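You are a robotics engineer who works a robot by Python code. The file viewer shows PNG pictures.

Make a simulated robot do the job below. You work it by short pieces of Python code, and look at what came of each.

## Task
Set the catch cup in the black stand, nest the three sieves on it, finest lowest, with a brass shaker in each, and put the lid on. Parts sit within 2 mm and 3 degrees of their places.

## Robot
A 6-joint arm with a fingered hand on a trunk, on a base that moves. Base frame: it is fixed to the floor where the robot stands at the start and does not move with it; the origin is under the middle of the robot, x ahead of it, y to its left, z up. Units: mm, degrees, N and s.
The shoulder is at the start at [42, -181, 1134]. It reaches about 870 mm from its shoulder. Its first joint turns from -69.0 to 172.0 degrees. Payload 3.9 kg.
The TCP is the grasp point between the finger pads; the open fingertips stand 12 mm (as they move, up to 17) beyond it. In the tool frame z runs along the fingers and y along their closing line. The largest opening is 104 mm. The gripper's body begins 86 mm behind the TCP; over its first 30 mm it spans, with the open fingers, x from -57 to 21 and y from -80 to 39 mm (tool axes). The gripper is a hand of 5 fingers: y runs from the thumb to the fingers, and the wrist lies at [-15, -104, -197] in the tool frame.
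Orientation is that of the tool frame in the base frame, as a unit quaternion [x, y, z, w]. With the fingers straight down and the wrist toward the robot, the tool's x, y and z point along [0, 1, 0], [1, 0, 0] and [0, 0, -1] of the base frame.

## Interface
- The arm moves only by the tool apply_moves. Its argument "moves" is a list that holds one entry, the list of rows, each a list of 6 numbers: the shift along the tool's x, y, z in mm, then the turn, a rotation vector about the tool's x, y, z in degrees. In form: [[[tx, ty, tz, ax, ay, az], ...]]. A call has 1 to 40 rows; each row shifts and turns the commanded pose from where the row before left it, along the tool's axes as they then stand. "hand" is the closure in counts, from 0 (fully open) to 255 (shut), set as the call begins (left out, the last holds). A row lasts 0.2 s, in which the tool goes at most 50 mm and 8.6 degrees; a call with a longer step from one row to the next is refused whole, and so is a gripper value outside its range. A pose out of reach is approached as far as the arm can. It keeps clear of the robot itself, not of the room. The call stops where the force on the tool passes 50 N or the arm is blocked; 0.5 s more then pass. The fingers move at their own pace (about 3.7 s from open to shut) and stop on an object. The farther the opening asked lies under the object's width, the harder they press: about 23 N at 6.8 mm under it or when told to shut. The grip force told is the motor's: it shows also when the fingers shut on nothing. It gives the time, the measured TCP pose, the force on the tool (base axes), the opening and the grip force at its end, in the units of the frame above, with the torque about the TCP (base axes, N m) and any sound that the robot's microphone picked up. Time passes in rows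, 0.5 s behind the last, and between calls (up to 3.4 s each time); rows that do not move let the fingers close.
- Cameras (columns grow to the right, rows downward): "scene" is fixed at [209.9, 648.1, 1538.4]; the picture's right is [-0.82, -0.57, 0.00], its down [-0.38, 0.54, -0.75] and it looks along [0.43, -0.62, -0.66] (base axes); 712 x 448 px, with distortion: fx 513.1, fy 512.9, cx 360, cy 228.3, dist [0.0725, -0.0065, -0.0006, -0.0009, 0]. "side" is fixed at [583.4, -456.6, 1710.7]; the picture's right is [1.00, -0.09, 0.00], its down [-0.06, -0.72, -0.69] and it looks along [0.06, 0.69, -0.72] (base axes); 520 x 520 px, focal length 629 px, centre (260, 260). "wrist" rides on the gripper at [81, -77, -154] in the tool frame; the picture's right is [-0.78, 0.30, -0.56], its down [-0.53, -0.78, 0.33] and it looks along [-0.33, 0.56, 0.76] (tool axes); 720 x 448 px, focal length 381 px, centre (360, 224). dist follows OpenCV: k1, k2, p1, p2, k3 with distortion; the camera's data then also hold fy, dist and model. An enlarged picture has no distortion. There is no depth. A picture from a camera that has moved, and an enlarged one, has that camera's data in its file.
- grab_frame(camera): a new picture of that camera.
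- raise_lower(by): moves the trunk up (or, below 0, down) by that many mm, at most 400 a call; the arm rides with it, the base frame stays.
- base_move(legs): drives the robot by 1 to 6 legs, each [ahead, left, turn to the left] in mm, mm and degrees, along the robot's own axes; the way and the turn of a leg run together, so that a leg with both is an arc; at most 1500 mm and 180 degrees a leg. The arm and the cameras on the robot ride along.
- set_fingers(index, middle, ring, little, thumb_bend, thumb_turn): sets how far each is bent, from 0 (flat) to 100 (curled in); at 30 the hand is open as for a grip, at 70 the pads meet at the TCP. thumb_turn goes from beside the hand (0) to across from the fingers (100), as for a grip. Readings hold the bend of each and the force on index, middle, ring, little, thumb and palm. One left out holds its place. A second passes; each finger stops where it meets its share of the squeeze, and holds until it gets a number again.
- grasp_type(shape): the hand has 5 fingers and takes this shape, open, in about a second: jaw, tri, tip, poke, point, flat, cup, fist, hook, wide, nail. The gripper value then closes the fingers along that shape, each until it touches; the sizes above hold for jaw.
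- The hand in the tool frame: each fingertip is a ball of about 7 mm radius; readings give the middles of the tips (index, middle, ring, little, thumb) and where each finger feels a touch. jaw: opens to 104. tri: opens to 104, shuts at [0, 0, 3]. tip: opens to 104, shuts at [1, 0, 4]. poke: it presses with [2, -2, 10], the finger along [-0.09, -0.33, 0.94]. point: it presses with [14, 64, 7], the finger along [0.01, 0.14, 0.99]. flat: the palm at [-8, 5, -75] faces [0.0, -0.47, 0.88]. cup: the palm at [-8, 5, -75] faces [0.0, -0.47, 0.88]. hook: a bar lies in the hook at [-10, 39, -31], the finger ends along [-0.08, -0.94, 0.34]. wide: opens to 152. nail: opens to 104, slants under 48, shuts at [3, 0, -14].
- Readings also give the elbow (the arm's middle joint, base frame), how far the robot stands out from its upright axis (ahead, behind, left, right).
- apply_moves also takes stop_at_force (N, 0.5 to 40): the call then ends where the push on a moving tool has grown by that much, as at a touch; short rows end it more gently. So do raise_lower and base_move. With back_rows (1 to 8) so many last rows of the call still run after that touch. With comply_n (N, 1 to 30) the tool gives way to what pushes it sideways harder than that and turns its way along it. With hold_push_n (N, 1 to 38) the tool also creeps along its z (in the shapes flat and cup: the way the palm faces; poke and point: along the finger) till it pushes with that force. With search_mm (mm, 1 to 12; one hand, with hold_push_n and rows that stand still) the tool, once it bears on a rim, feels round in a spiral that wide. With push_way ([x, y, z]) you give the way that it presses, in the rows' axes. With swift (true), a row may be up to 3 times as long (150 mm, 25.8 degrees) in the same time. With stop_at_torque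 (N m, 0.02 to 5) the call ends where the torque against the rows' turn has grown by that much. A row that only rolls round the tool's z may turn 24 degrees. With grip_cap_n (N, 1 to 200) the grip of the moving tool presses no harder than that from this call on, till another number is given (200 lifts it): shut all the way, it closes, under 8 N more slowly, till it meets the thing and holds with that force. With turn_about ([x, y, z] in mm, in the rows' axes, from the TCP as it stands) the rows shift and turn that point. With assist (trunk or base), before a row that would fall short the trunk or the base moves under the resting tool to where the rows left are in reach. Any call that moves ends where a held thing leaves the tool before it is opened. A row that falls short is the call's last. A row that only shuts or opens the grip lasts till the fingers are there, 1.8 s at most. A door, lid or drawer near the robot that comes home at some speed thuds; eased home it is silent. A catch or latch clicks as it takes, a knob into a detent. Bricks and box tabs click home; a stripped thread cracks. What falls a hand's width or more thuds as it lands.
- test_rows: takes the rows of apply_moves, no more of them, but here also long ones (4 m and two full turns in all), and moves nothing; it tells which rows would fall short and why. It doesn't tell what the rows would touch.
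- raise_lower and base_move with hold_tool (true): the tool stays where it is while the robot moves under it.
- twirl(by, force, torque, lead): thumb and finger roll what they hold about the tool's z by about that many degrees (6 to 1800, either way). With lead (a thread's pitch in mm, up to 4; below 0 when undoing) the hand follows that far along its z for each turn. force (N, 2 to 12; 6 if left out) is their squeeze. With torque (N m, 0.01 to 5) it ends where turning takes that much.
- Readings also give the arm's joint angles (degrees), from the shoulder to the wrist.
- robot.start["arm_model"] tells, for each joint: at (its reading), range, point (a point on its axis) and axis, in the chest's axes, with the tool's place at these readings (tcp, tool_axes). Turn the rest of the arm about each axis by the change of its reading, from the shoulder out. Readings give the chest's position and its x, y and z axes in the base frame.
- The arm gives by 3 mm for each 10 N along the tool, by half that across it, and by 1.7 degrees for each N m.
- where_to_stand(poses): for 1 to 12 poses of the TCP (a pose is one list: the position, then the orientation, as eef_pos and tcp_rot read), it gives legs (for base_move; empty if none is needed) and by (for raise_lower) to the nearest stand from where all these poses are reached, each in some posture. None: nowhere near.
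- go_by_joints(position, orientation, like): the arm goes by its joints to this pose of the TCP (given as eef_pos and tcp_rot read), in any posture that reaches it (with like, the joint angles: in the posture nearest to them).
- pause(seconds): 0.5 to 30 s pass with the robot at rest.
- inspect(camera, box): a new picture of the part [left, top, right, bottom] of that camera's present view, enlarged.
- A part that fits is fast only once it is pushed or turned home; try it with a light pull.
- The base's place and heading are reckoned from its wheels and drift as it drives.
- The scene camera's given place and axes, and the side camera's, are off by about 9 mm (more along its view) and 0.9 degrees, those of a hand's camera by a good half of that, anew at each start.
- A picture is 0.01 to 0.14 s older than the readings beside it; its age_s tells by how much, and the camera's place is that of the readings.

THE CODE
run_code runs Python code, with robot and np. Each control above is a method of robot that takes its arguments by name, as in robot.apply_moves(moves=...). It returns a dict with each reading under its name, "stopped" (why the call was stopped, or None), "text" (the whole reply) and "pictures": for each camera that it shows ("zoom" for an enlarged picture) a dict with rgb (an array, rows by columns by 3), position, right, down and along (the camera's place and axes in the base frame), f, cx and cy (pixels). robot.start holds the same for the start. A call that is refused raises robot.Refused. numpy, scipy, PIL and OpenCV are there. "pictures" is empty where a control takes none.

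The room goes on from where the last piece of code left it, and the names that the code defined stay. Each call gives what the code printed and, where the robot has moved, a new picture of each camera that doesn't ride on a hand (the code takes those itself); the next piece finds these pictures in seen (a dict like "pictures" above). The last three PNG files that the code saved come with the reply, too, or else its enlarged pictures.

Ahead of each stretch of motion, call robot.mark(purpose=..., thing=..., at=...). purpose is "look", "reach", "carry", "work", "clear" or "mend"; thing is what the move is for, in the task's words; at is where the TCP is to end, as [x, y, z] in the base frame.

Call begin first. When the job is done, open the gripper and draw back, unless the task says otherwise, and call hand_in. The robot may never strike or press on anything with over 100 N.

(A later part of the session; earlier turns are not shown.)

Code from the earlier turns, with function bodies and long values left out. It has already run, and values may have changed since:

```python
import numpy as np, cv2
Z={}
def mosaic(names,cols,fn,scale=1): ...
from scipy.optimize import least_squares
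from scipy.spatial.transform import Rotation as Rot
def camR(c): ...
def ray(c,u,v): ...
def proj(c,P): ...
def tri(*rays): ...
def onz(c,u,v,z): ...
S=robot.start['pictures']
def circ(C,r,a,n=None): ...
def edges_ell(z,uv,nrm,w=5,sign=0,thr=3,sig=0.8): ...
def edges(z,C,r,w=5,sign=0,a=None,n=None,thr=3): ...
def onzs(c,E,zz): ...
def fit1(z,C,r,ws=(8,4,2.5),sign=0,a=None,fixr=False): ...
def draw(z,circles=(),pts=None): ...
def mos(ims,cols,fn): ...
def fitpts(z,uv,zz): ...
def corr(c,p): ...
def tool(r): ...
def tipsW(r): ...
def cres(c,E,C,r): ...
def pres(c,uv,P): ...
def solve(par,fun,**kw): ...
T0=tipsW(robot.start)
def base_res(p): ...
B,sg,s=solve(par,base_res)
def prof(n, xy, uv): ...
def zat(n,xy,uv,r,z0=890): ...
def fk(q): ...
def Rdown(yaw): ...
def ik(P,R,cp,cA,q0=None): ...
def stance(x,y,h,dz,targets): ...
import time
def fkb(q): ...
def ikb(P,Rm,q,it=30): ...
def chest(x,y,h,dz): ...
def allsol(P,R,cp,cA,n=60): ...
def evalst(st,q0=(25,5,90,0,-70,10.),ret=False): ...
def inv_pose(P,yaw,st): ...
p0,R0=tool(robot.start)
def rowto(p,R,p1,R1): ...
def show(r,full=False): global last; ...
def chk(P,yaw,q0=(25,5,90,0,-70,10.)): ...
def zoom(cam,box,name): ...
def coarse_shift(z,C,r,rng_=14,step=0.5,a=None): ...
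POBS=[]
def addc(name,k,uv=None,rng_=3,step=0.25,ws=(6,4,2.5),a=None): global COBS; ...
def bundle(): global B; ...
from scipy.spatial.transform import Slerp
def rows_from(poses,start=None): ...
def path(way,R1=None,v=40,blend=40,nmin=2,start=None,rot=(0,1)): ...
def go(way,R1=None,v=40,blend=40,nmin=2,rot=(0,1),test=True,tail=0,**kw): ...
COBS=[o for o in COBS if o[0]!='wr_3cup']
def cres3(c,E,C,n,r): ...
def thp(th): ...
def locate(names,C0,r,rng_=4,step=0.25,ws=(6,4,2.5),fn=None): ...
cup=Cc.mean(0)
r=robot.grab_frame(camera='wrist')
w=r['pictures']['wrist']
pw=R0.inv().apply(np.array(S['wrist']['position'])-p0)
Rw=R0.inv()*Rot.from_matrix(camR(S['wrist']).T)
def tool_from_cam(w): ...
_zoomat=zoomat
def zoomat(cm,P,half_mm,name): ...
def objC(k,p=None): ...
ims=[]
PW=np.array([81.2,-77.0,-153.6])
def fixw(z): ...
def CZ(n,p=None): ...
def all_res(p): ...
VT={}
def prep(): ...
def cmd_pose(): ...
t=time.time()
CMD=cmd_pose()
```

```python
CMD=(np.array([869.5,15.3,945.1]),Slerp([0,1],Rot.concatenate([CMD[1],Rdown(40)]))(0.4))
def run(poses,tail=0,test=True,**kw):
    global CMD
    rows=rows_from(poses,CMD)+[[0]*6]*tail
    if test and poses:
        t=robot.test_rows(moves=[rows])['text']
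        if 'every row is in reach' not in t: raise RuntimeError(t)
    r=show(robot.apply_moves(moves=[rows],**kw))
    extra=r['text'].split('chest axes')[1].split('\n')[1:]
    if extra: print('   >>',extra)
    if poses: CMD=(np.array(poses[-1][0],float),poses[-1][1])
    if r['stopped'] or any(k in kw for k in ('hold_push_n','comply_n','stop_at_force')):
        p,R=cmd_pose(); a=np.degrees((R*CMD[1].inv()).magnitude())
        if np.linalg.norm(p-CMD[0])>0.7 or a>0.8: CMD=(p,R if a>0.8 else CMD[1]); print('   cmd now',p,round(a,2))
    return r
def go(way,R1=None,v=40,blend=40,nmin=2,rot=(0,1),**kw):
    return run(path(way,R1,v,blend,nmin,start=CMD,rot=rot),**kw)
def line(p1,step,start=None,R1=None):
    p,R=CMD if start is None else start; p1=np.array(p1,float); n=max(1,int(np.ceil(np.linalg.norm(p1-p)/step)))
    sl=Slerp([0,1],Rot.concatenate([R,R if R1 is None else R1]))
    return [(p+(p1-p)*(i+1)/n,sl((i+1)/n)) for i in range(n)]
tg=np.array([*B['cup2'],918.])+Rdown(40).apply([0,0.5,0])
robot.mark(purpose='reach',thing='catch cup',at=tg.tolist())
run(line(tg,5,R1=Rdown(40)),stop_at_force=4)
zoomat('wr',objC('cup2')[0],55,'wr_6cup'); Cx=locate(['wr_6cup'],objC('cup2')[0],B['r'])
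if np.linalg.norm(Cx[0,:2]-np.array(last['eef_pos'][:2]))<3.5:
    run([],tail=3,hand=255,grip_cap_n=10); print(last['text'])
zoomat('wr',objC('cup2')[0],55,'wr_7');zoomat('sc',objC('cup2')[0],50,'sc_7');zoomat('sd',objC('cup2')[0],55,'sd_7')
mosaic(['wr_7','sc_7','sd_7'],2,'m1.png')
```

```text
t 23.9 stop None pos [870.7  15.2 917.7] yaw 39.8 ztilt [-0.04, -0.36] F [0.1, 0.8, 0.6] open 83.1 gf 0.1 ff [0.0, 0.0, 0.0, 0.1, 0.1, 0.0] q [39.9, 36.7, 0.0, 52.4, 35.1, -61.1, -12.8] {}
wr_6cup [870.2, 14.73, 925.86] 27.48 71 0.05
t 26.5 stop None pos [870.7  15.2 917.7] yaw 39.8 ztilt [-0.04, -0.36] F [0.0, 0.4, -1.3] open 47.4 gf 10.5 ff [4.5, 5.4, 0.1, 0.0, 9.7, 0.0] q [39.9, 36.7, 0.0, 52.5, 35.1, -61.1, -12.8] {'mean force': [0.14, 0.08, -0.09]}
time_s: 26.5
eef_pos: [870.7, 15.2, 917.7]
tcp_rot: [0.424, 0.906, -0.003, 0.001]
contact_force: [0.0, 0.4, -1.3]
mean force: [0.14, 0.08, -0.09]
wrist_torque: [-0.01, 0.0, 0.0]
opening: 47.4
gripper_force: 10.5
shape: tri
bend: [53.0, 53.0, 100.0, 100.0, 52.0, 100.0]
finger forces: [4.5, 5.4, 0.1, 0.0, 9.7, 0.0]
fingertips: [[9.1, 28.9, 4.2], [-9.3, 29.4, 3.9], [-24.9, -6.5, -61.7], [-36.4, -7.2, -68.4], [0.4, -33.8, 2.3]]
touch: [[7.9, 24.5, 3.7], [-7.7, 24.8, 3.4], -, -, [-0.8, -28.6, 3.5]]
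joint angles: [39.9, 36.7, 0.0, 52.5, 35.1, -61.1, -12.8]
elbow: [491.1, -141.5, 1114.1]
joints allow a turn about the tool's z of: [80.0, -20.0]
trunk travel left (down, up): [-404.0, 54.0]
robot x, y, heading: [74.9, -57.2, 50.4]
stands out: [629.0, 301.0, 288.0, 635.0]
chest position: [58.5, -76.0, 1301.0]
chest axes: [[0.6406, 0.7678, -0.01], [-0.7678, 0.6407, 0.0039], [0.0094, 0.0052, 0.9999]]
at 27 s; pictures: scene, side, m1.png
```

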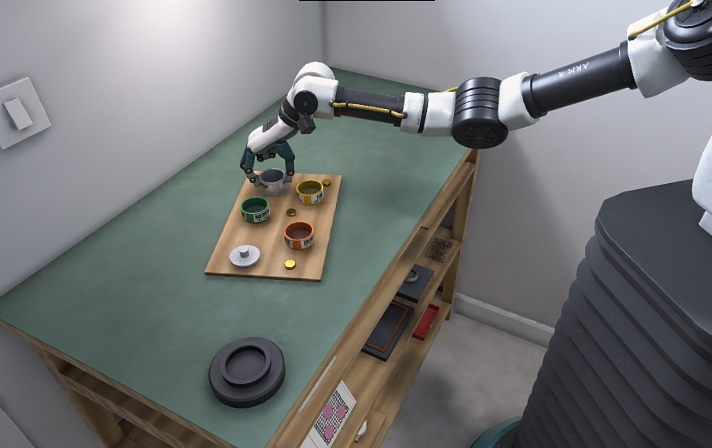

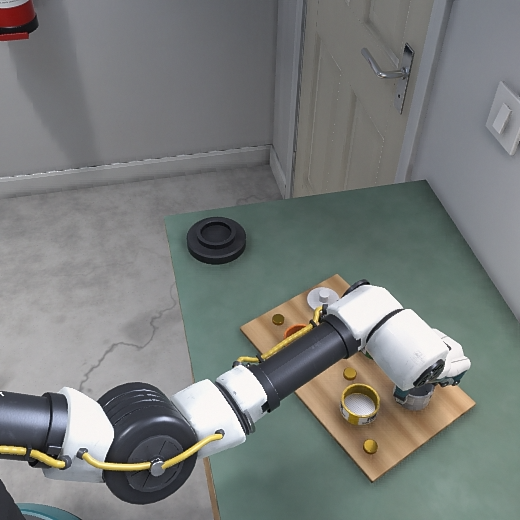

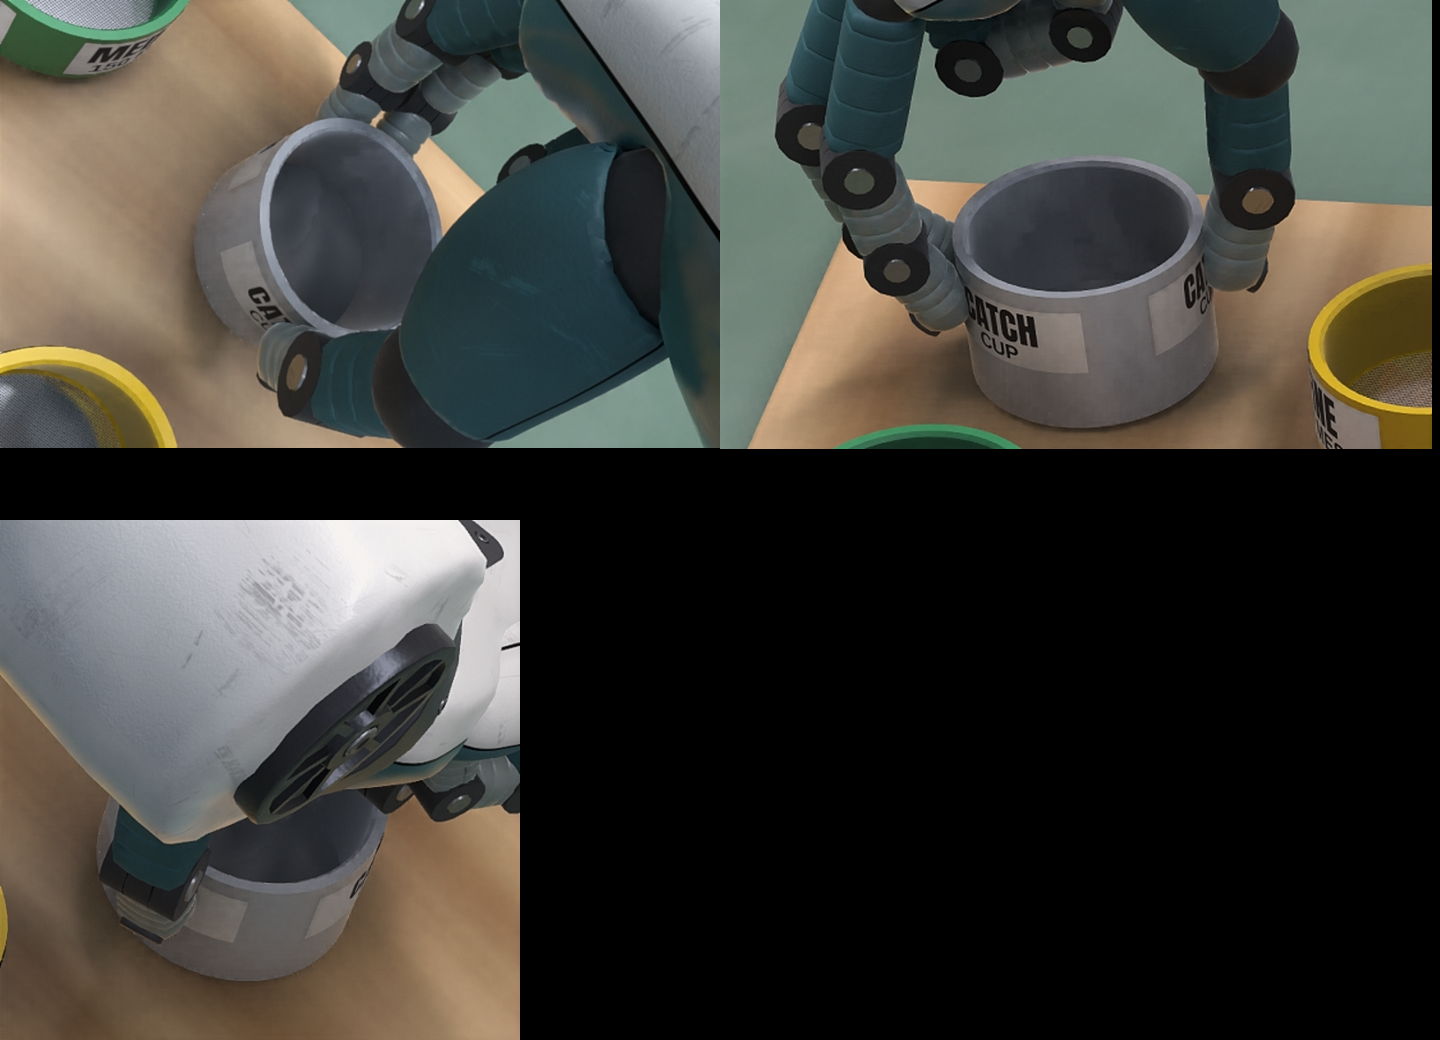

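```python
def nvec(n): return Rot.from_rotvec([n[0],n[1],0]).apply([0,0,1.])
def near_arc(c,C,half=70,m=50):
    d=np.array(c['position'])-C; a0=np.arctan2(d[1],d[0]); return a0+np.radians(np.linspace(-half,half,m))
def fit_held(names,C0,circles,fn='m1.png',rng_=4,n0=(0,0),ws=(7,5,3,2.5),extra=(),free=True):
    # circles: list of (radius, height under the first, full?) ; the wrist view gets its own free shift
    cams=[CZ(n) for n in names]; C0=np.array(C0,float)
    Cs=[coarse_shift(c,C0,circles[0][0],rng_,0.25) for c in cams]; n=np.array(n0,float)
    for it,w in enumerate(ws):
        obs=[]
        for i,c in enumerate(cams):
            for r,dz,full in (circles if it>0 else circles[:1]):
                Cc=Cs[i]-dz*nvec(n); E=edges(c,Cc,r,w,0,None if full else near_arc(c,Cc),n=n,thr=2); obs.append((i,r,dz,E))
        def cen(x,i): return x[:3]+(x[5:8] if names[i][:2]=='wr' else 0)
        def f(x): return np.concatenate([cres3(cams[i],E,cen(x,i)-dz*nvec(x[3:5]),x[3:5],r) for i,r,dz,E in obs]+[x[5:8]*(0.08 if free else 1)])
        x0=np.r_[Cs[0],n,Cs[-1]-Cs[0] if names[-1][:2]=='wr' else np.zeros(3)]
        s=least_squares(f,x0,loss='cauchy',f_scale=0.12,x_scale=[1,1,1,.02,.02,1,1,1]); n=s.x[3:5]; Cs=[cen(s.x,i) for i in range(len(cams))]
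    ims=[c['rgb'].copy() for c in cams]; info=[]
    for i,r,dz,E in obs:
        e=cres3(cams[i],E,Cs[i]-dz*nvec(n),n,r); info.append((names[i],dz,int((abs(e)<0.2).sum())))
        for p_,ok in zip(E,abs(e)<0.2): cv2.circle(ims[i],(int(p_[0]),int(p_[1])),1,(0,0,255) if ok else (255,0,0),-1)
    for i,c in enumerate(cams):
        for Ce,re_ in extra:
            for p_ in proj(c,circ(np.array(Ce)+Cs[i]-s.x[:3],re_,np.linspace(0,6.28,60))): cv2.circle(ims[i],(int(p_[0]),int(p_[1])),1,(0,255,0),-1)
    if fn: mos(ims,2,fn)
    N=nvec(n); print('top',np.round(s.x[:3],2).tolist(),'tilt xy deg',np.round(np.degrees(N[:2]),2).tolist(),'wr shift',np.round(s.x[5:],2).tolist(),info)
    return s.x[:3],N,s.x[5:]
CUPC=[(27.5,0,True),(27.5,35.3,False)]
C,N,dw=fit_held(['sc_7','sd_7','wr_7'],objC('cup2')[0],CUPC)
z=Z['wr_7']; inh=z['R'].inv().apply(C+dw-z['tcp']); nh=z['R'].inv().apply(N); print('in hand',inh,np.degrees(nh[:2]))
```

```text
top [869.27, 16.53, 927.6] tilt xy deg [0.21, -0.34] wr shift [0.83, -1.91, -1.72] [('sc_7', 0, 84), ('sc_7', 35.3, 3), ('sd_7', 0, 18), ('sd_7', 35.3, 4), ('wr_7', 0, 59), ('wr_7', 35.3, 42)]
in hand [-0.4 -1.1 -7.7] [-0.5 -0.3]
at 27 s; pictures: m1.png
```

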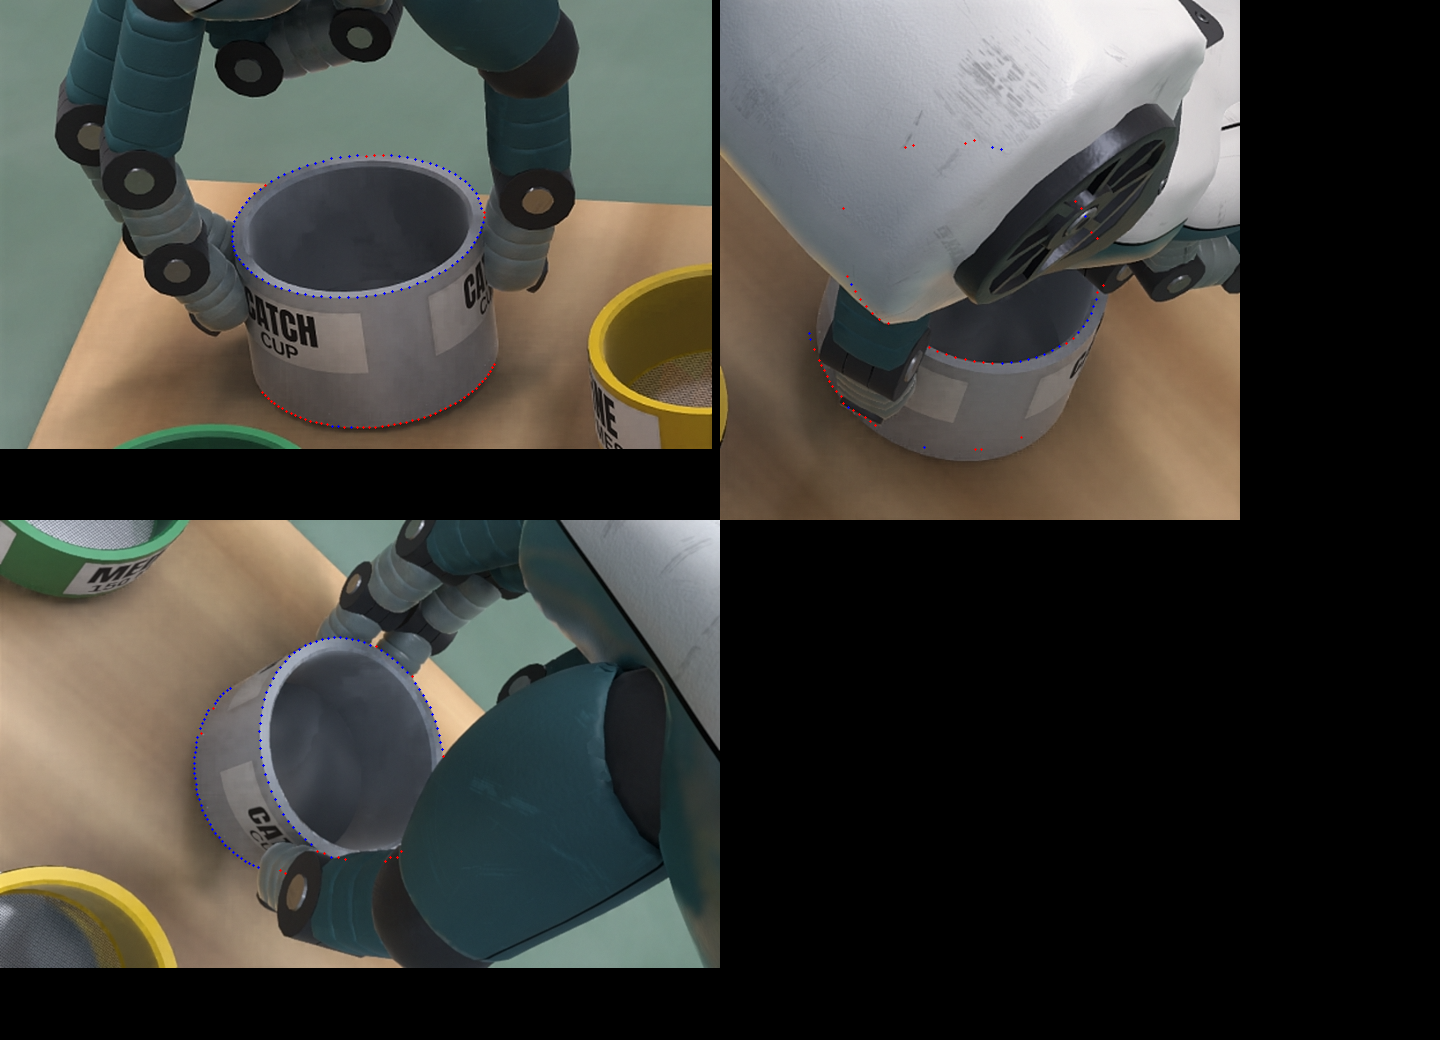

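```python
ST=np.array([*B['stand'],B['zst']]); YS=55
tg=ST+[0,0,36+12]-Rdown(YS).apply(inh)
robot.mark(purpose='carry',thing='catch cup',at=(tg-[0,0,22]).tolist())
p=CMD[0]
poses=path([[p[0],p[1],1000],[tg[0],tg[1],1000],tg+[0,0,8]],Rdown(YS),v=32,blend=55,start=CMD)
poses+=line(tg,4,start=poses[-1]); print(len(poses))
run(poses)
def look3(tag,P,hm=60):
    for cm in ['sc','sd','wr']: zoomat(cm,P,hm,cm+'_'+tag)
    return [cm+'_'+tag for cm in ['sc','sd','wr']]
nm=look3('8',ST+[0,0,22],62); mosaic(nm,2,'m1.png'); print(last['fingertips'],last.get('touch'))
```

```text
25
t 32.0 stop None pos [598.3 375.  951.7] yaw 55.3 ztilt [-0.29, -0.15] F [0.5, -0.6, -0.8] open 47.3 gf 10.5 ff [4.4, 5.3, 0.1, 0.1, 9.7, 0.0] q [45.0, -10.4, 0.0, 62.4, -7.7, -70.5, 0.0] {}
[[9.1, 28.9, 4.2], [-9.3, 29.4, 3.9], [-24.8, -3.9, -66.4], [-36.7, -6.1, -70.4], [0.4, -33.8, 2.3]] [[7.7, 25.0, 4.2], [-7.0, 24.9, 3.8], None, None, [-0.4, -28.0, 3.4]]
at 32 s; pictures: scene, side, m1.png
```

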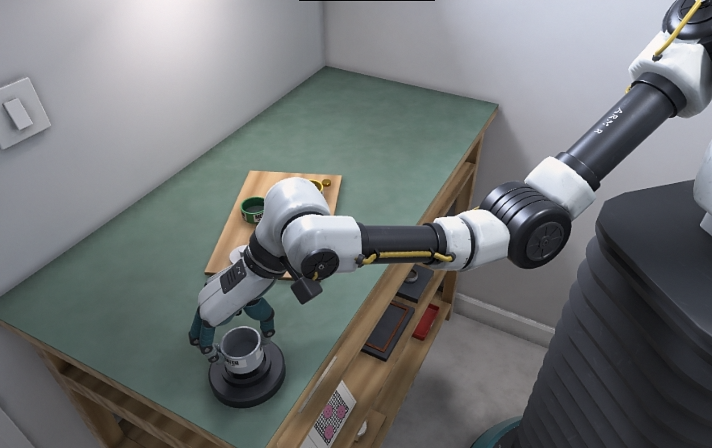

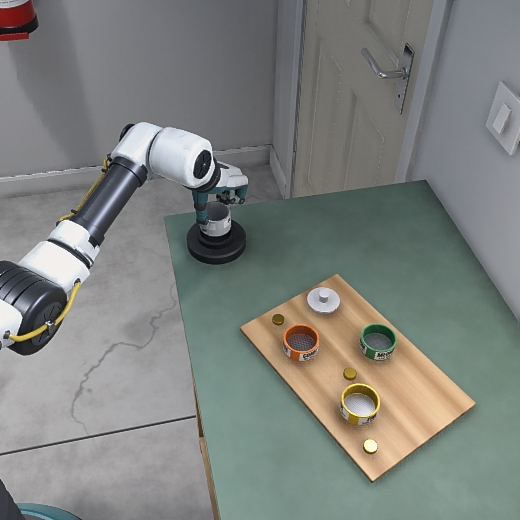

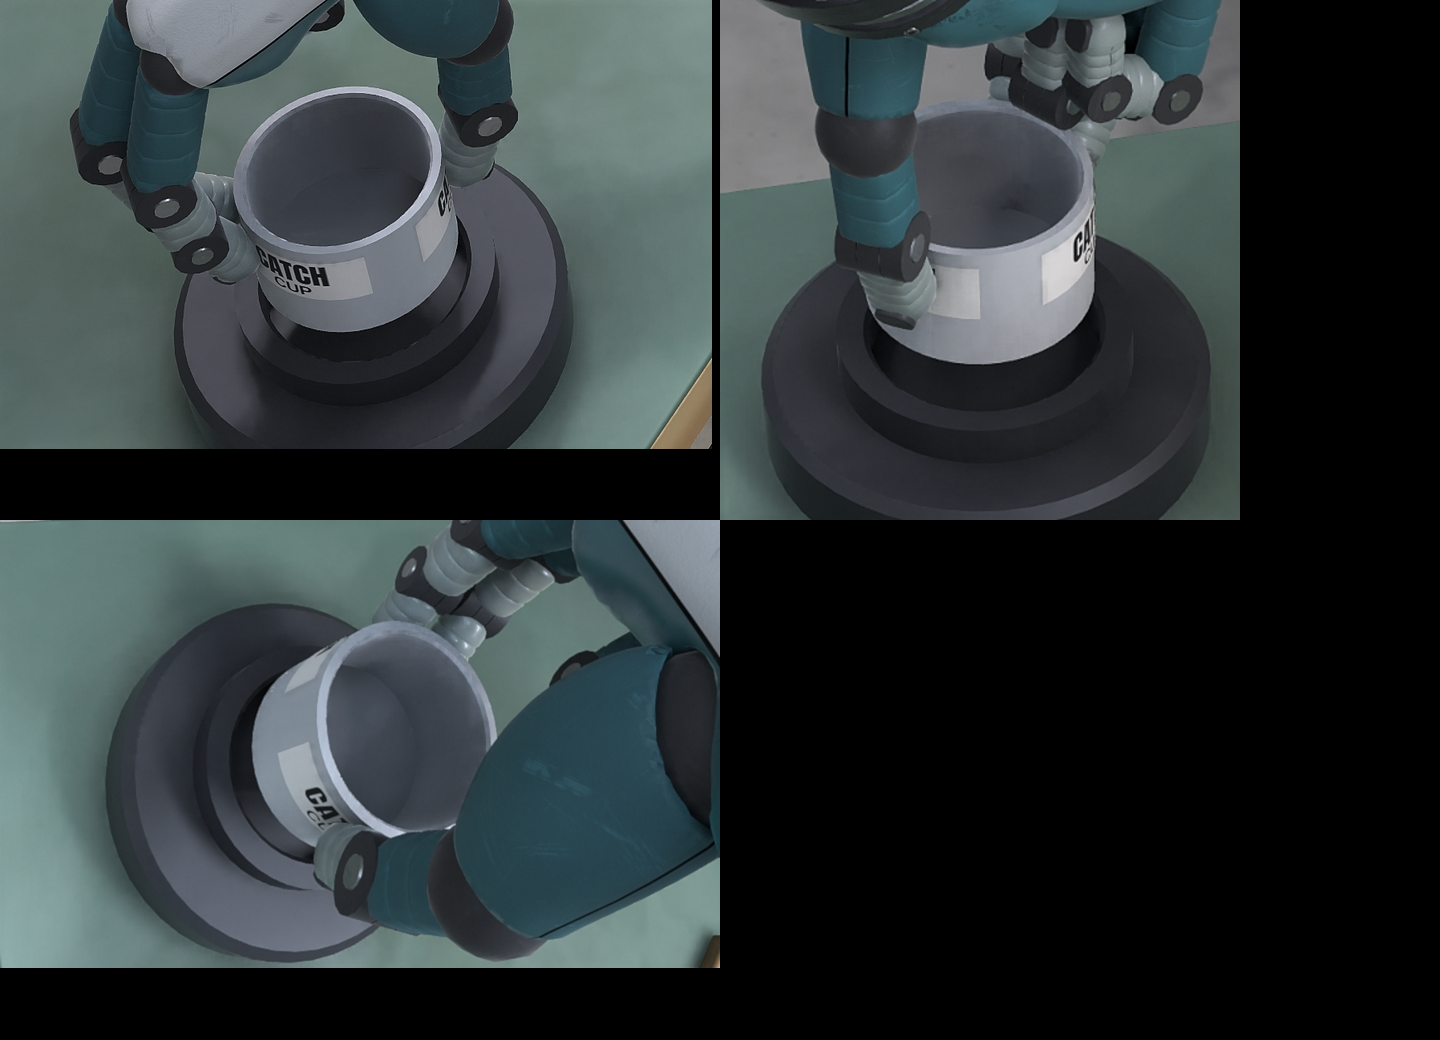

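```python
p,R=tool(last)
for hh in (35.3,36):
    CUPC=[(27.5,0,True),(27.5,hh,False)]
    C,N,dw=fit_held(nm,p+R.apply(inh),CUPC,extra=[(ST,B['rst'])])
    print('bottom - stand',np.round(C-36*N-ST,2).tolist(),'top-stand',C-ST)
print(CMD[0],Z['wr_8']['tcp'])
```

```text
top [599.48, 374.53, 960.02] tilt xy deg [0.5, -0.32] wr shift [-0.93, -0.88, -0.07] [('sc_8', 0, 89), ('sc_8', 35.3, 50), ('sd_8', 0, 45), ('sd_8', 35.3, 41), ('wr_8', 0, 62), ('wr_8', 35.3, 44)]
bottom - stand [-0.63, 0.99, 12.18] top-stand [-0.3  0.8 48.2]
top [599.5, 374.53, 959.99] tilt xy deg [0.24, -0.4] wr shift [-0.58, -0.78, -0.55] [('sc_8', 0, 82), ('sc_8', 36, 6), ('sd_8', 0, 43), ('sd_8', 36, 2), ('wr_8', 0, 62), ('wr_8', 36, 44)]
bottom - stand [-0.44, 1.05, 12.15] top-stand [-0.3  0.8 48.2]
[600.1 374.9 952.1] [599.  374.8 952. ]
at 32 s; pictures: m1.png
```

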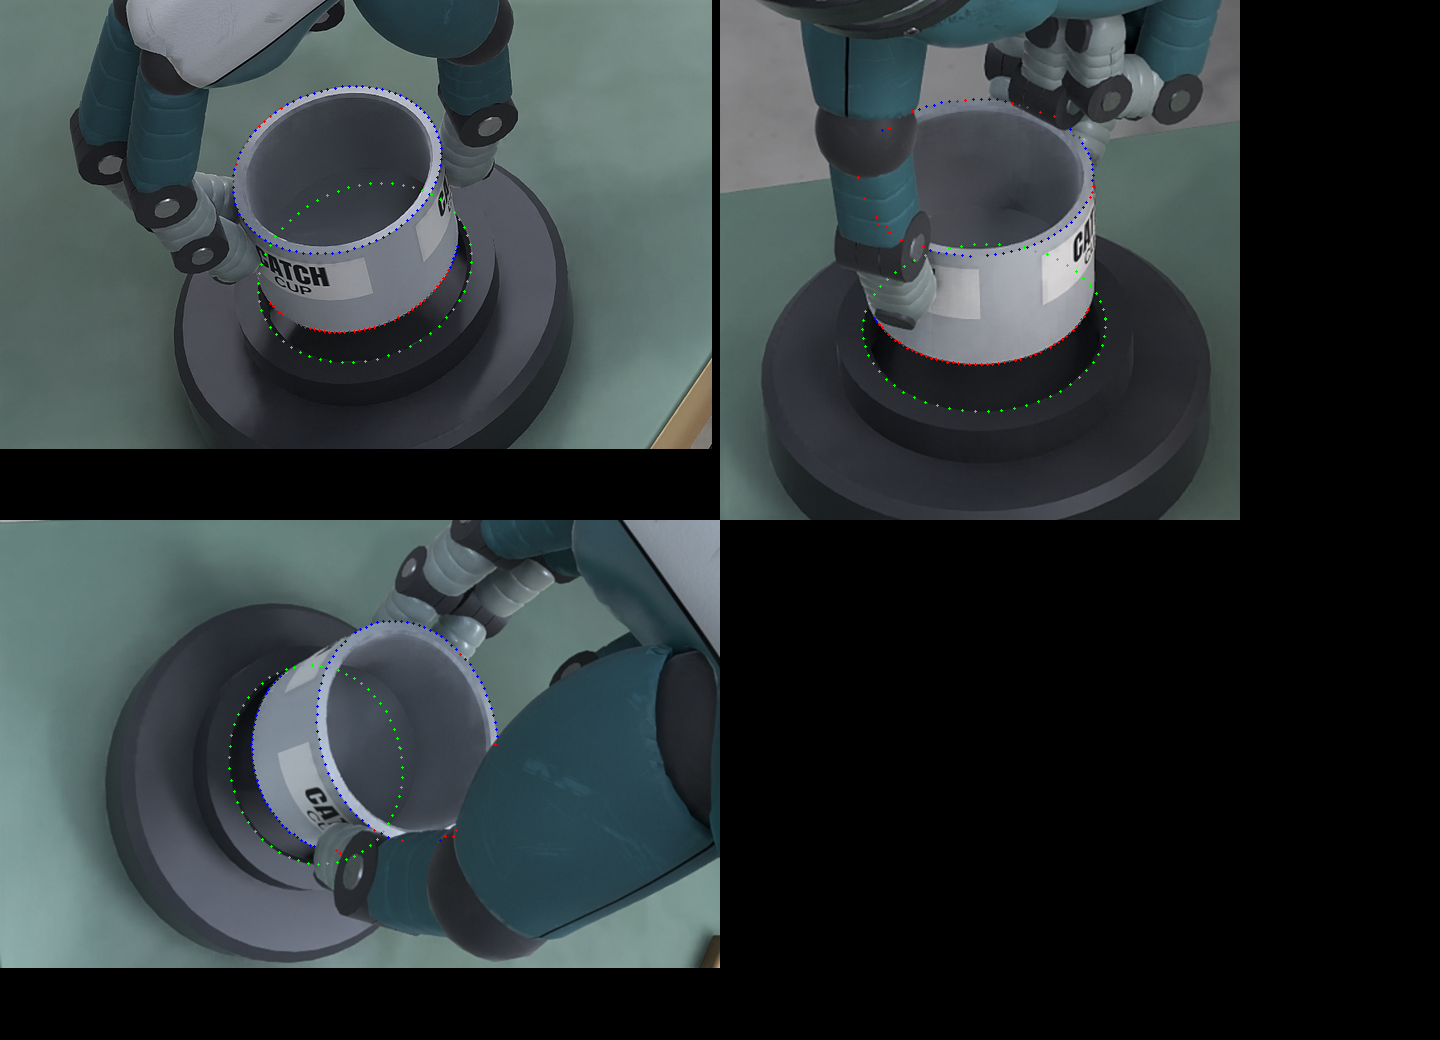

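```python
CUPC=[(27.5,0,True),(27.5,35.3,False)]
p=CMD[0]+[0.6,-1.0,0]
poses=line(p-[0,0,7],2.5); poses+=line(p-[0,0,20],2,start=poses[-1]); poses+=line(p-[0,0,24],1,start=poses[-1])
robot.mark(purpose='carry',thing='catch cup',at=(p-[0,0,23]).tolist())
run(poses,stop_at_force=4)
nm=look3('9',ST+[0,0,12],55); p,R=tool(last)
C,N,dw=fit_held(nm,p+R.apply(inh),CUPC[:1],extra=[(ST,B['rst'])]); print('top-stand',C-ST); print(last['fingertips'],last['wrist_torque'])
```

```text
t 35.2 stop None pos [600.7 373.8 927.9] yaw 55.3 ztilt [-0.29, -0.15] F [-0.2, 0.4, 0.8] open 47.3 gf 9.8 ff [4.7, 5.2, 0.1, 0.0, 9.9, 0.0] q [43.9, -10.0, 0.0, 60.0, -7.4, -67.0, 0.1] {}
   cmd now [600.7 373.9 926.8] 0.15
top [601.16, 372.14, 934.38] tilt xy deg [-0.2, 0.27] wr shift [-1.64, 0.69, 1.08] [('sc_9', 0, 89), ('sd_9', 0, 16), ('wr_9', 0, 62)]
top-stand [ 1.4 -1.6 22.5]
[[9.1, 28.9, 4.2], [-9.3, 29.4, 3.9], [-24.8, -3.9, -66.4], [-36.7, -6.1, -70.4], [0.4, -33.8, 2.3]] [-0.02, -0.03, 0.03]
at 35 s; pictures: scene, side, m1.png
```

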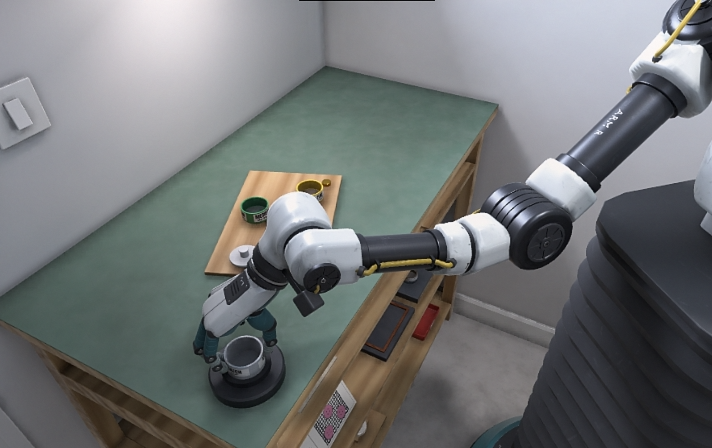

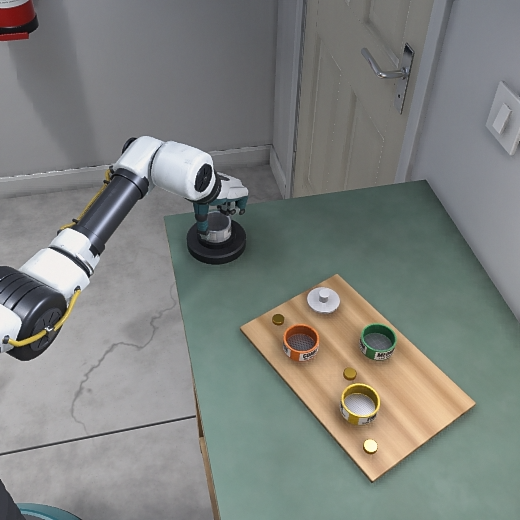

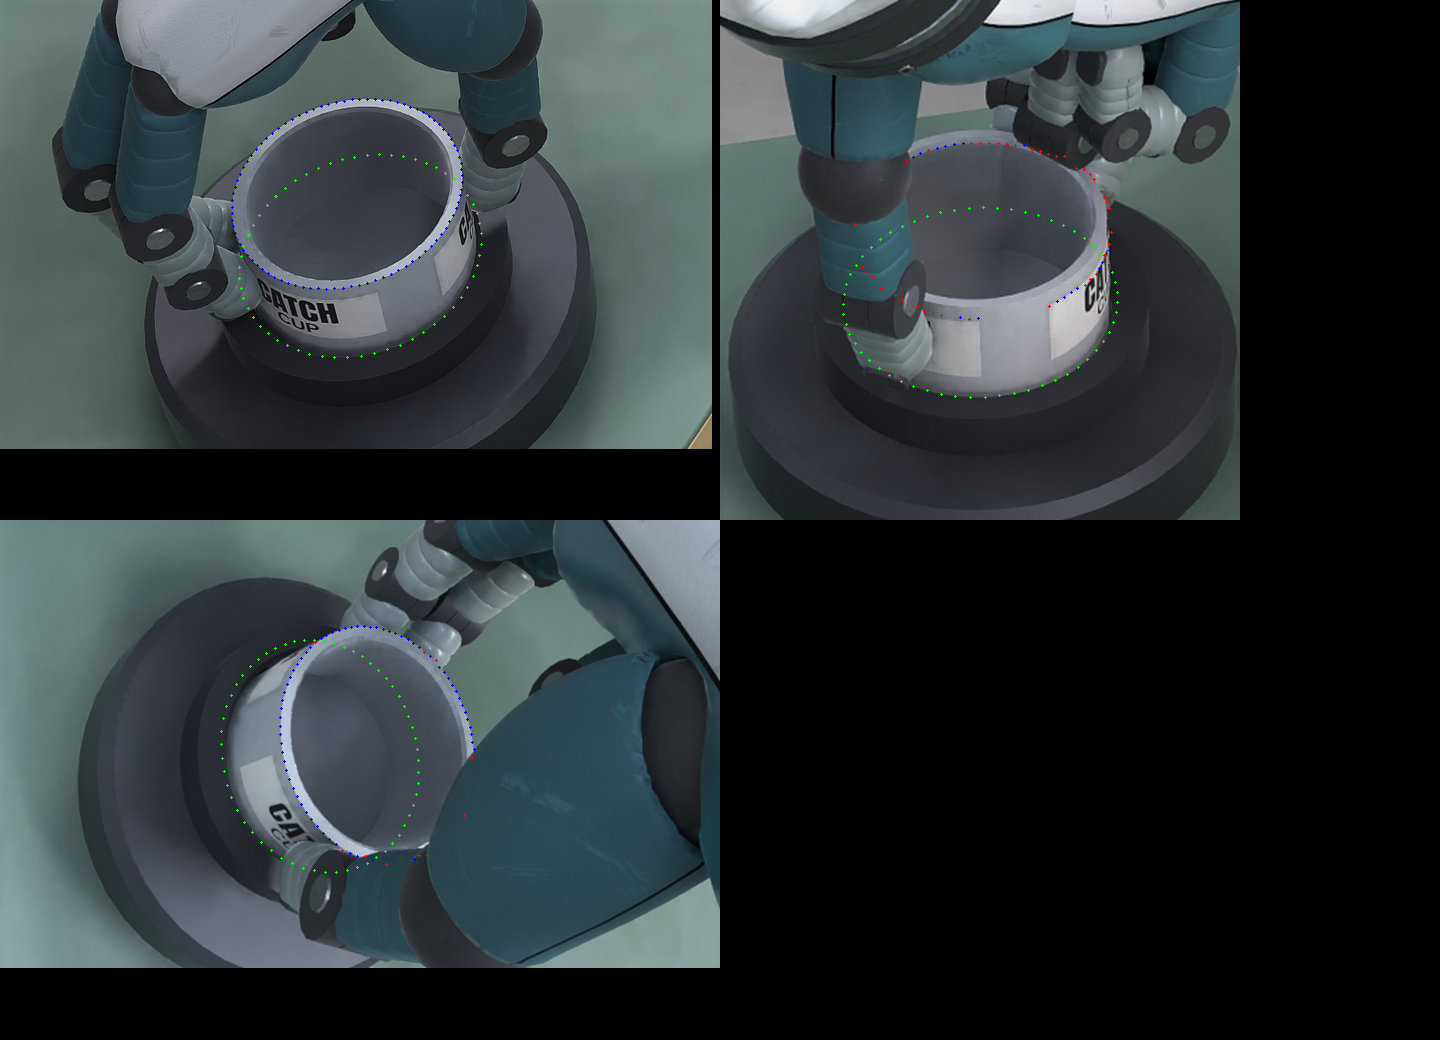

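```python
_cs=coarse_shift
def init3(names,C0,r,rng_=3):
    c=CZ(names[0]); C=_cs(c,np.array(C0,float),r,rng_,0.25); C,_,_,_,_=fit1(c,C,r,ws=(5,3),fixr=True); return C
import inspect as _i
def fit_held(names,C0,circles,fn='m1.png',rng_=3,n0=(0,0),ws=(5,4,3,2.5),extra=()):
    cams=[CZ(n) for n in names]; Cf=init3(names,C0,circles[0][0],rng_)
    Cs=[(_cs(c,np.array(C0,float),circles[0][0],rng_,0.25) if n[:2]=='wr' else Cf) for n,c in zip(names,cams)]; n=np.array(n0,float)
    for it,w in enumerate(ws):
        obs=[]
        for i,c in enumerate(cams):
            for r,dz,full in (circles if it>0 else circles[:1]):
                Cc=Cs[i]-dz*nvec(n); E=edges(c,Cc,r,w,0,None if full else near_arc(c,Cc),n=n,thr=2); obs.append((i,r,dz,E))
        def cen(x,i): return x[:3]+(x[5:8] if names[i][:2]=='wr' else 0)
        def f(x): return np.concatenate([cres3(cams[i],E,cen(x,i)-dz*nvec(x[3:5]),x[3:5],r) for i,r,dz,E in obs]+[x[5:8]*0.03])
        x0=np.r_[Cs[0],n,Cs[-1]-Cs[0] if names[-1][:2]=='wr' else np.zeros(3)]
        s=least_squares(f,x0,loss='cauchy',f_scale=0.3 if it==0 else 0.12,x_scale=[1,1,1,.02,.02,1,1,1]); n=s.x[3:5]; Cs=[cen(s.x,i) for i in range(len(cams))]
    ims=[c['rgb'].copy() for c in cams]; info=[]
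    for i,r,dz,E in obs:
        e=cres3(cams[i],E,Cs[i]-dz*nvec(n),n,r); info.append((names[i],dz,int((abs(e)<0.2).sum())))
        for p_,ok in zip(E,abs(e)<0.2): cv2.circle(ims[i],(int(p_[0]),int(p_[1])),1,(0,0,255) if ok else (255,0,0),-1)
    for i,c in enumerate(cams):
        for Ce,re_ in extra:
            for p_ in proj(c,circ(np.array(Ce)+Cs[i]-s.x[:3],re_,near_arc(c,Ce,80,20))): cv2.circle(ims[i],(int(p_[0]),int(p_[1])),1,(0,255,0),-1)
    if fn: mos(ims,2,fn)
    N=nvec(n); print('top',np.round(s.x[:3],2).tolist(),'tilt xy deg',np.round(np.degrees(N[:2]),2).tolist(),'wr shift',np.round(s.x[5:],2).tolist(),info)
    return s.x[:3],N,s.x[5:]
C,N,dw=fit_held(nm,p+R.apply(inh),CUPC[:1],fn=None); print('top-stand',C-ST)
import ast
def cmd_pose():
    ft=np.array(last['fingertips'],float)[[0,4]]; A=[];Bw=[]
    for d in [(0,0,0),(0.3,-40.3,-40.3),(40.6,-20.6,-0.6),(-40.2,-60.5,-20.8),(10.4,-10.1,-70.5),(60.8,-70.8,-50.1),(-50.5,-30.2,-60.2),(20.1,-90.9,-10.4),(-20.7,-5.4,-30.7),(30.9,-50.7,-80.9)]:
        t=robot.test_rows(moves=[[[*d,0,0,0]]])['text']; x=ast.literal_eval(t.split('(base frame): ')[1].split('\n')[0]); Bw+=[x[0],x[4]]; A+=list(ft+d)
    A=np.array(A);Bw=np.array(Bw); R=Rot.align_vectors(Bw-Bw.mean(0),A-A.mean(0))[0]
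    return Bw.mean(0)-R.apply(A.mean(0)),R
print(cmd_pose()[0],CMD[0])
run(line(CMD[0]-[0,0,2.4],0.6),stop_at_force=3)
nm=look3('10',ST+[0,0,12],55); p,R=tool(last)
C,N,dw=fit_held(nm,C,CUPC[:1],extra=[(ST,B['rst'])]); print('top-stand',C-ST); print(last['fingertips'],last['wrist_torque'])
```

```text
top [600.54, 372.59, 935.39] tilt xy deg [-0.11, 0.04] wr shift [-1.04, 0.23, 0.11] [('sc_9', 0, 90), ('sd_9', 0, 19), ('wr_9', 0, 61)]
top-stand [ 0.7 -1.1 23.5]
[600.7 373.7 927. ] [600.7 373.9 926.8]
t 36.6 stop stopped in row 4: the force on the tool changed by as much as was asked; the commanded pose now lies on the row's line, as far along as the tool got pos [601.2 374.3 927.9] yaw 55.2 ztilt [-0.36, -0.37] F [0.5, -0.3, 0.4] open 46.8 gf 9.9 ff [4.5, 5.7, 0.0, 0.0, 10.4, 0.1] q [44.1, -10.0, 0.0, 59.6, -7.5, -66.9, 0.2] {}
   >> ["stopped in row 4: the force on the tool changed by as much as was asked; the commanded pose now lies on the row's line, as far along as the tool got"]
   cmd now [600.7 373.6 927.6] 0.17
top [601.59, 372.54, 934.36] tilt xy deg [-0.26, 0.2] wr shift [-0.26, 1.26, 2.0] [('sc_10', 0, 90), ('sd_10', 0, 18), ('wr_10', 0, 63)]
top-stand [ 1.8 -1.2 22.5]
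[[9.1, 28.9, 4.2], [-9.5, 29.5, 4.3], [-24.8, -3.9, -66.4], [-36.7, -6.1, -70.4], [1.6, -34.0, 2.8]] [-0.02, -0.02, -0.01]
at 37 s; pictures: scene, side, m1.png
```

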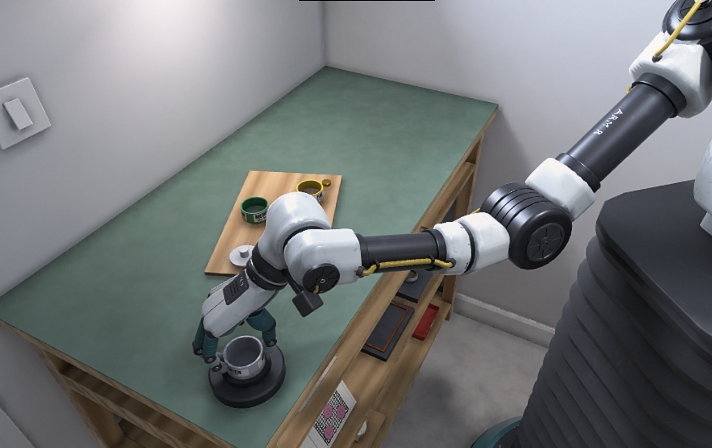

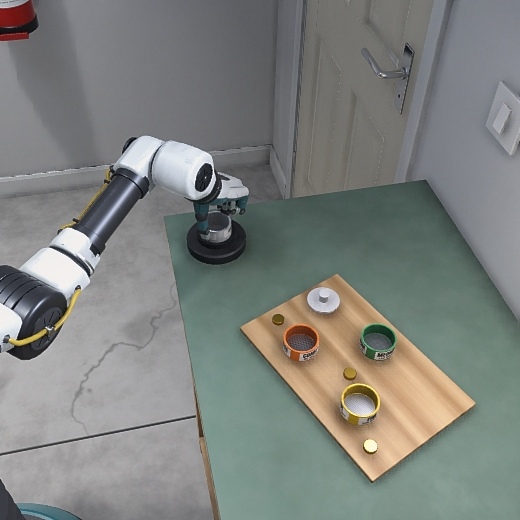

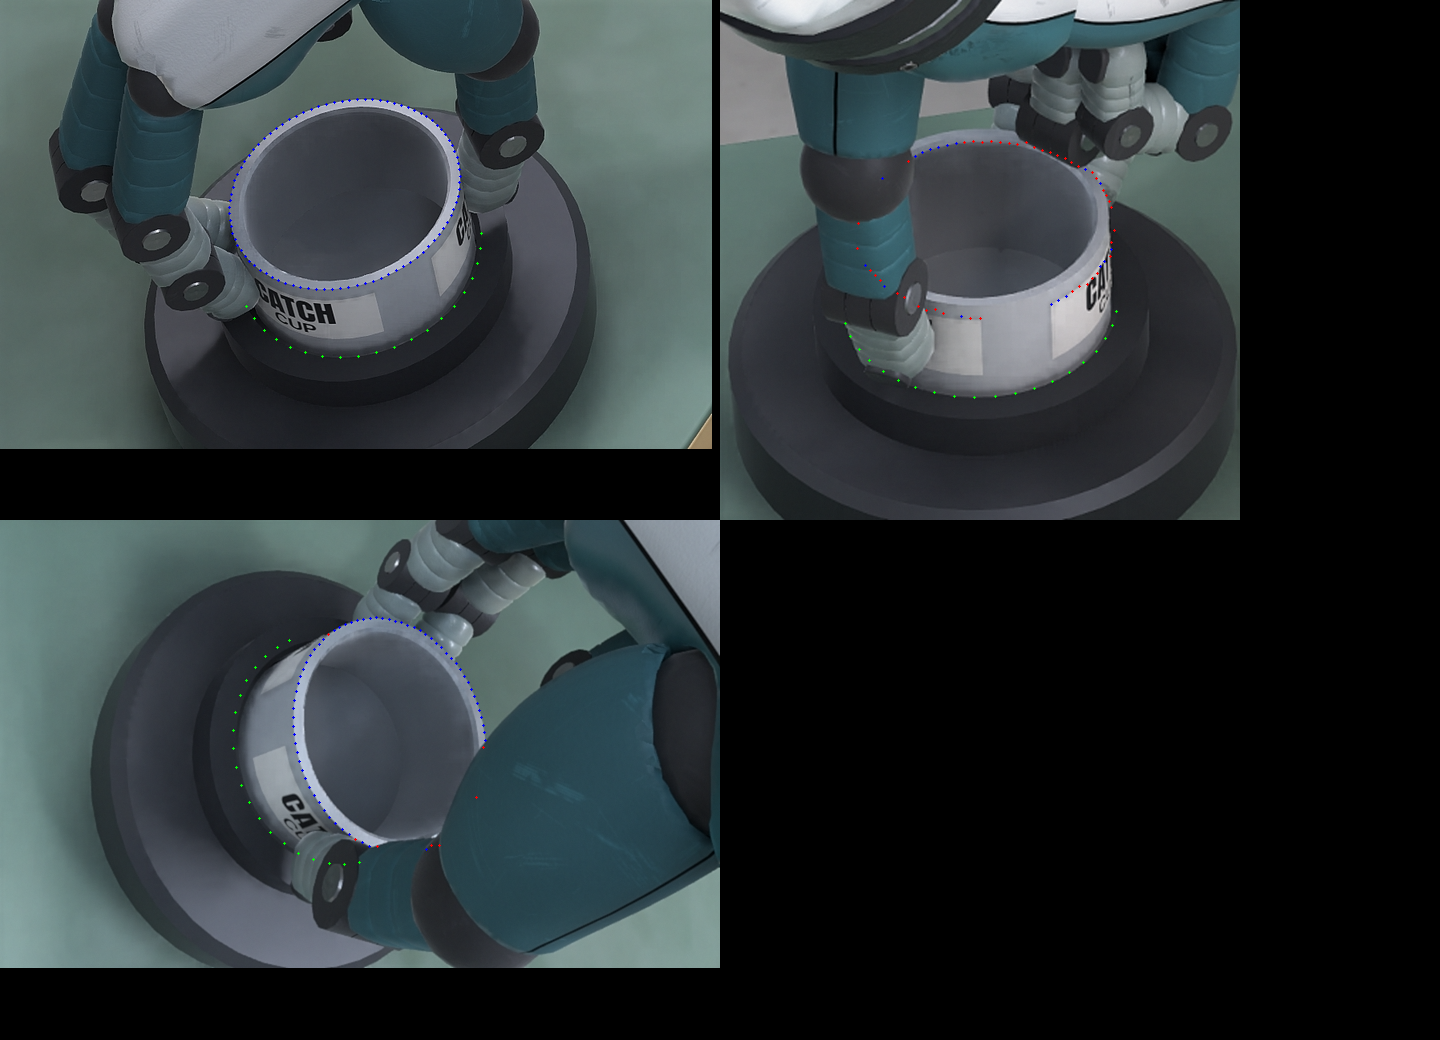

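```python
_fh=fit_held
def fit_held(names,C0,circles,zr=2.5,**kw):
    C0=np.array(C0,float); sdn=[n for n in names if n[:2]=='sd']
    if sdn:
        r=circles[0][0]; Cf=init3(names,C0,r,kw.get('rng_',3)); o=CZ(names[0])['position']; d=(Cf-o)/(Cf[2]-o[2]); c=CZ(sdn[0]); best=(-1,)
        for dz in np.arange(-zr,zr+.01,0.25):
            Cc=Cf+d*dz; sc_=0
            for rr,dd,a in [(r,0,None)]+[(r2,d2,near_arc(c,Cc)) for r2,d2,f in circles[1:]]+([(24.5,1,near_arc(c,Cc)+np.pi)] if r==27.5 else []):
                E=edges(c,Cc-[0,0,dd],rr,3,0,a,thr=1.5)
                if len(E): sc_+=np.exp(-(cres(c,E,Cc-[0,0,dd],rr)/0.3)**2).sum()
            if sc_>best[0]: best=(sc_,Cc)
        C0=best[1]
    return _fh(names,C0,circles,**kw)
C,N,dw=fit_held(nm,ST+[0,0,24],CUPC[:1],fn=None); print('top-stand',C-ST)
robot.mark(purpose='clear',thing='catch cup',at=(CMD[0]+[0,0,35]).tolist())
run([],tail=2,hand=55); print(last['fingertips'])
fine=objC('fine')[0]
robot.mark(purpose='reach',thing='fine sieve',at=(fine-[0,0,6.5]).tolist())
p=CMD[0]; poses=line(p+[0,0,18],6)
poses+=path([[p[0],p[1],1000],[fine[0],fine[1],1000],fine+[0,0,30]],Rdown(20),v=36,blend=55,start=poses[-1]); poses+=line(fine+[0,0,20],5,start=poses[-1]); print(len(poses))
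run(poses)
zoomat('wr',fine,55,'wr_11'); Cx=locate(['wr_11'],fine,B['r'],fn='m2.png'); print(Z['wr_11']['tcp'])
for cm in ['sc','sd']: zoomat(cm,ST+[0,0,10],45,cm+'_11')
CUP,N,dw=fit_held(['sc_11','sd_11'],ST+[0,0,25],CUPC[:1],extra=[(ST,B['rst'])]); print('top-stand',np.round(CUP-ST,2).tolist())
```

```text
top [600.07, 373.63, 936.82] tilt xy deg [0.03, 0.08] wr shift [0.97, 0.06, -0.04] [('sc_10', 0, 90), ('sd_10', 0, 46), ('wr_10', 0, 63)]
top-stand [ 0.3 -0.1 25. ]
t 38.1 stop None pos [600.5 374.  927.9] yaw 55.2 ztilt [-0.18, -0.18] F [-0.1, -0.5, -0.4] open 81.9 gf 0.0 ff [0.1, 0.0, 0.0, 0.0, 0.0, 0.1] q [43.9, -10.0, 0.0, 60.0, -7.5, -66.9, 0.1] {'mean force': [0.03, 0.41, 0.38]}
[[9.3, 47.2, 3.3], [-7.7, 47.9, 3.8], [-25.1, -7.4, -56.1], [-36.9, -7.5, -61.7], [0.8, -49.3, 2.9]]
24
t 43.3 stop None pos [783.   -3.3 940.4] yaw 20.2 ztilt [-0.16, -0.03] F [0.4, -0.7, 0.3] open 81.8 gf 0.1 ff [0.0, 0.1, 0.1, 0.0, 0.0, 0.0] q [14.8, 40.9, 0.0, 90.9, 22.2, -73.0, 30.9] {}
wr_11 [784.32, -3.54, 919.78] 27.46 89 0.05
[784.2  -3.3 940.9]
top [599.9, 373.41, 936.84] tilt xy deg [0.01, -0.01] wr shift [0.0, 0.0, 0.0] [('sc_11', 0, 90), ('sd_11', 0, 88)]
top-stand [0.1, -0.33, 25.0]
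at 43 s; pictures: scene, side, m2.png, m1.png
```

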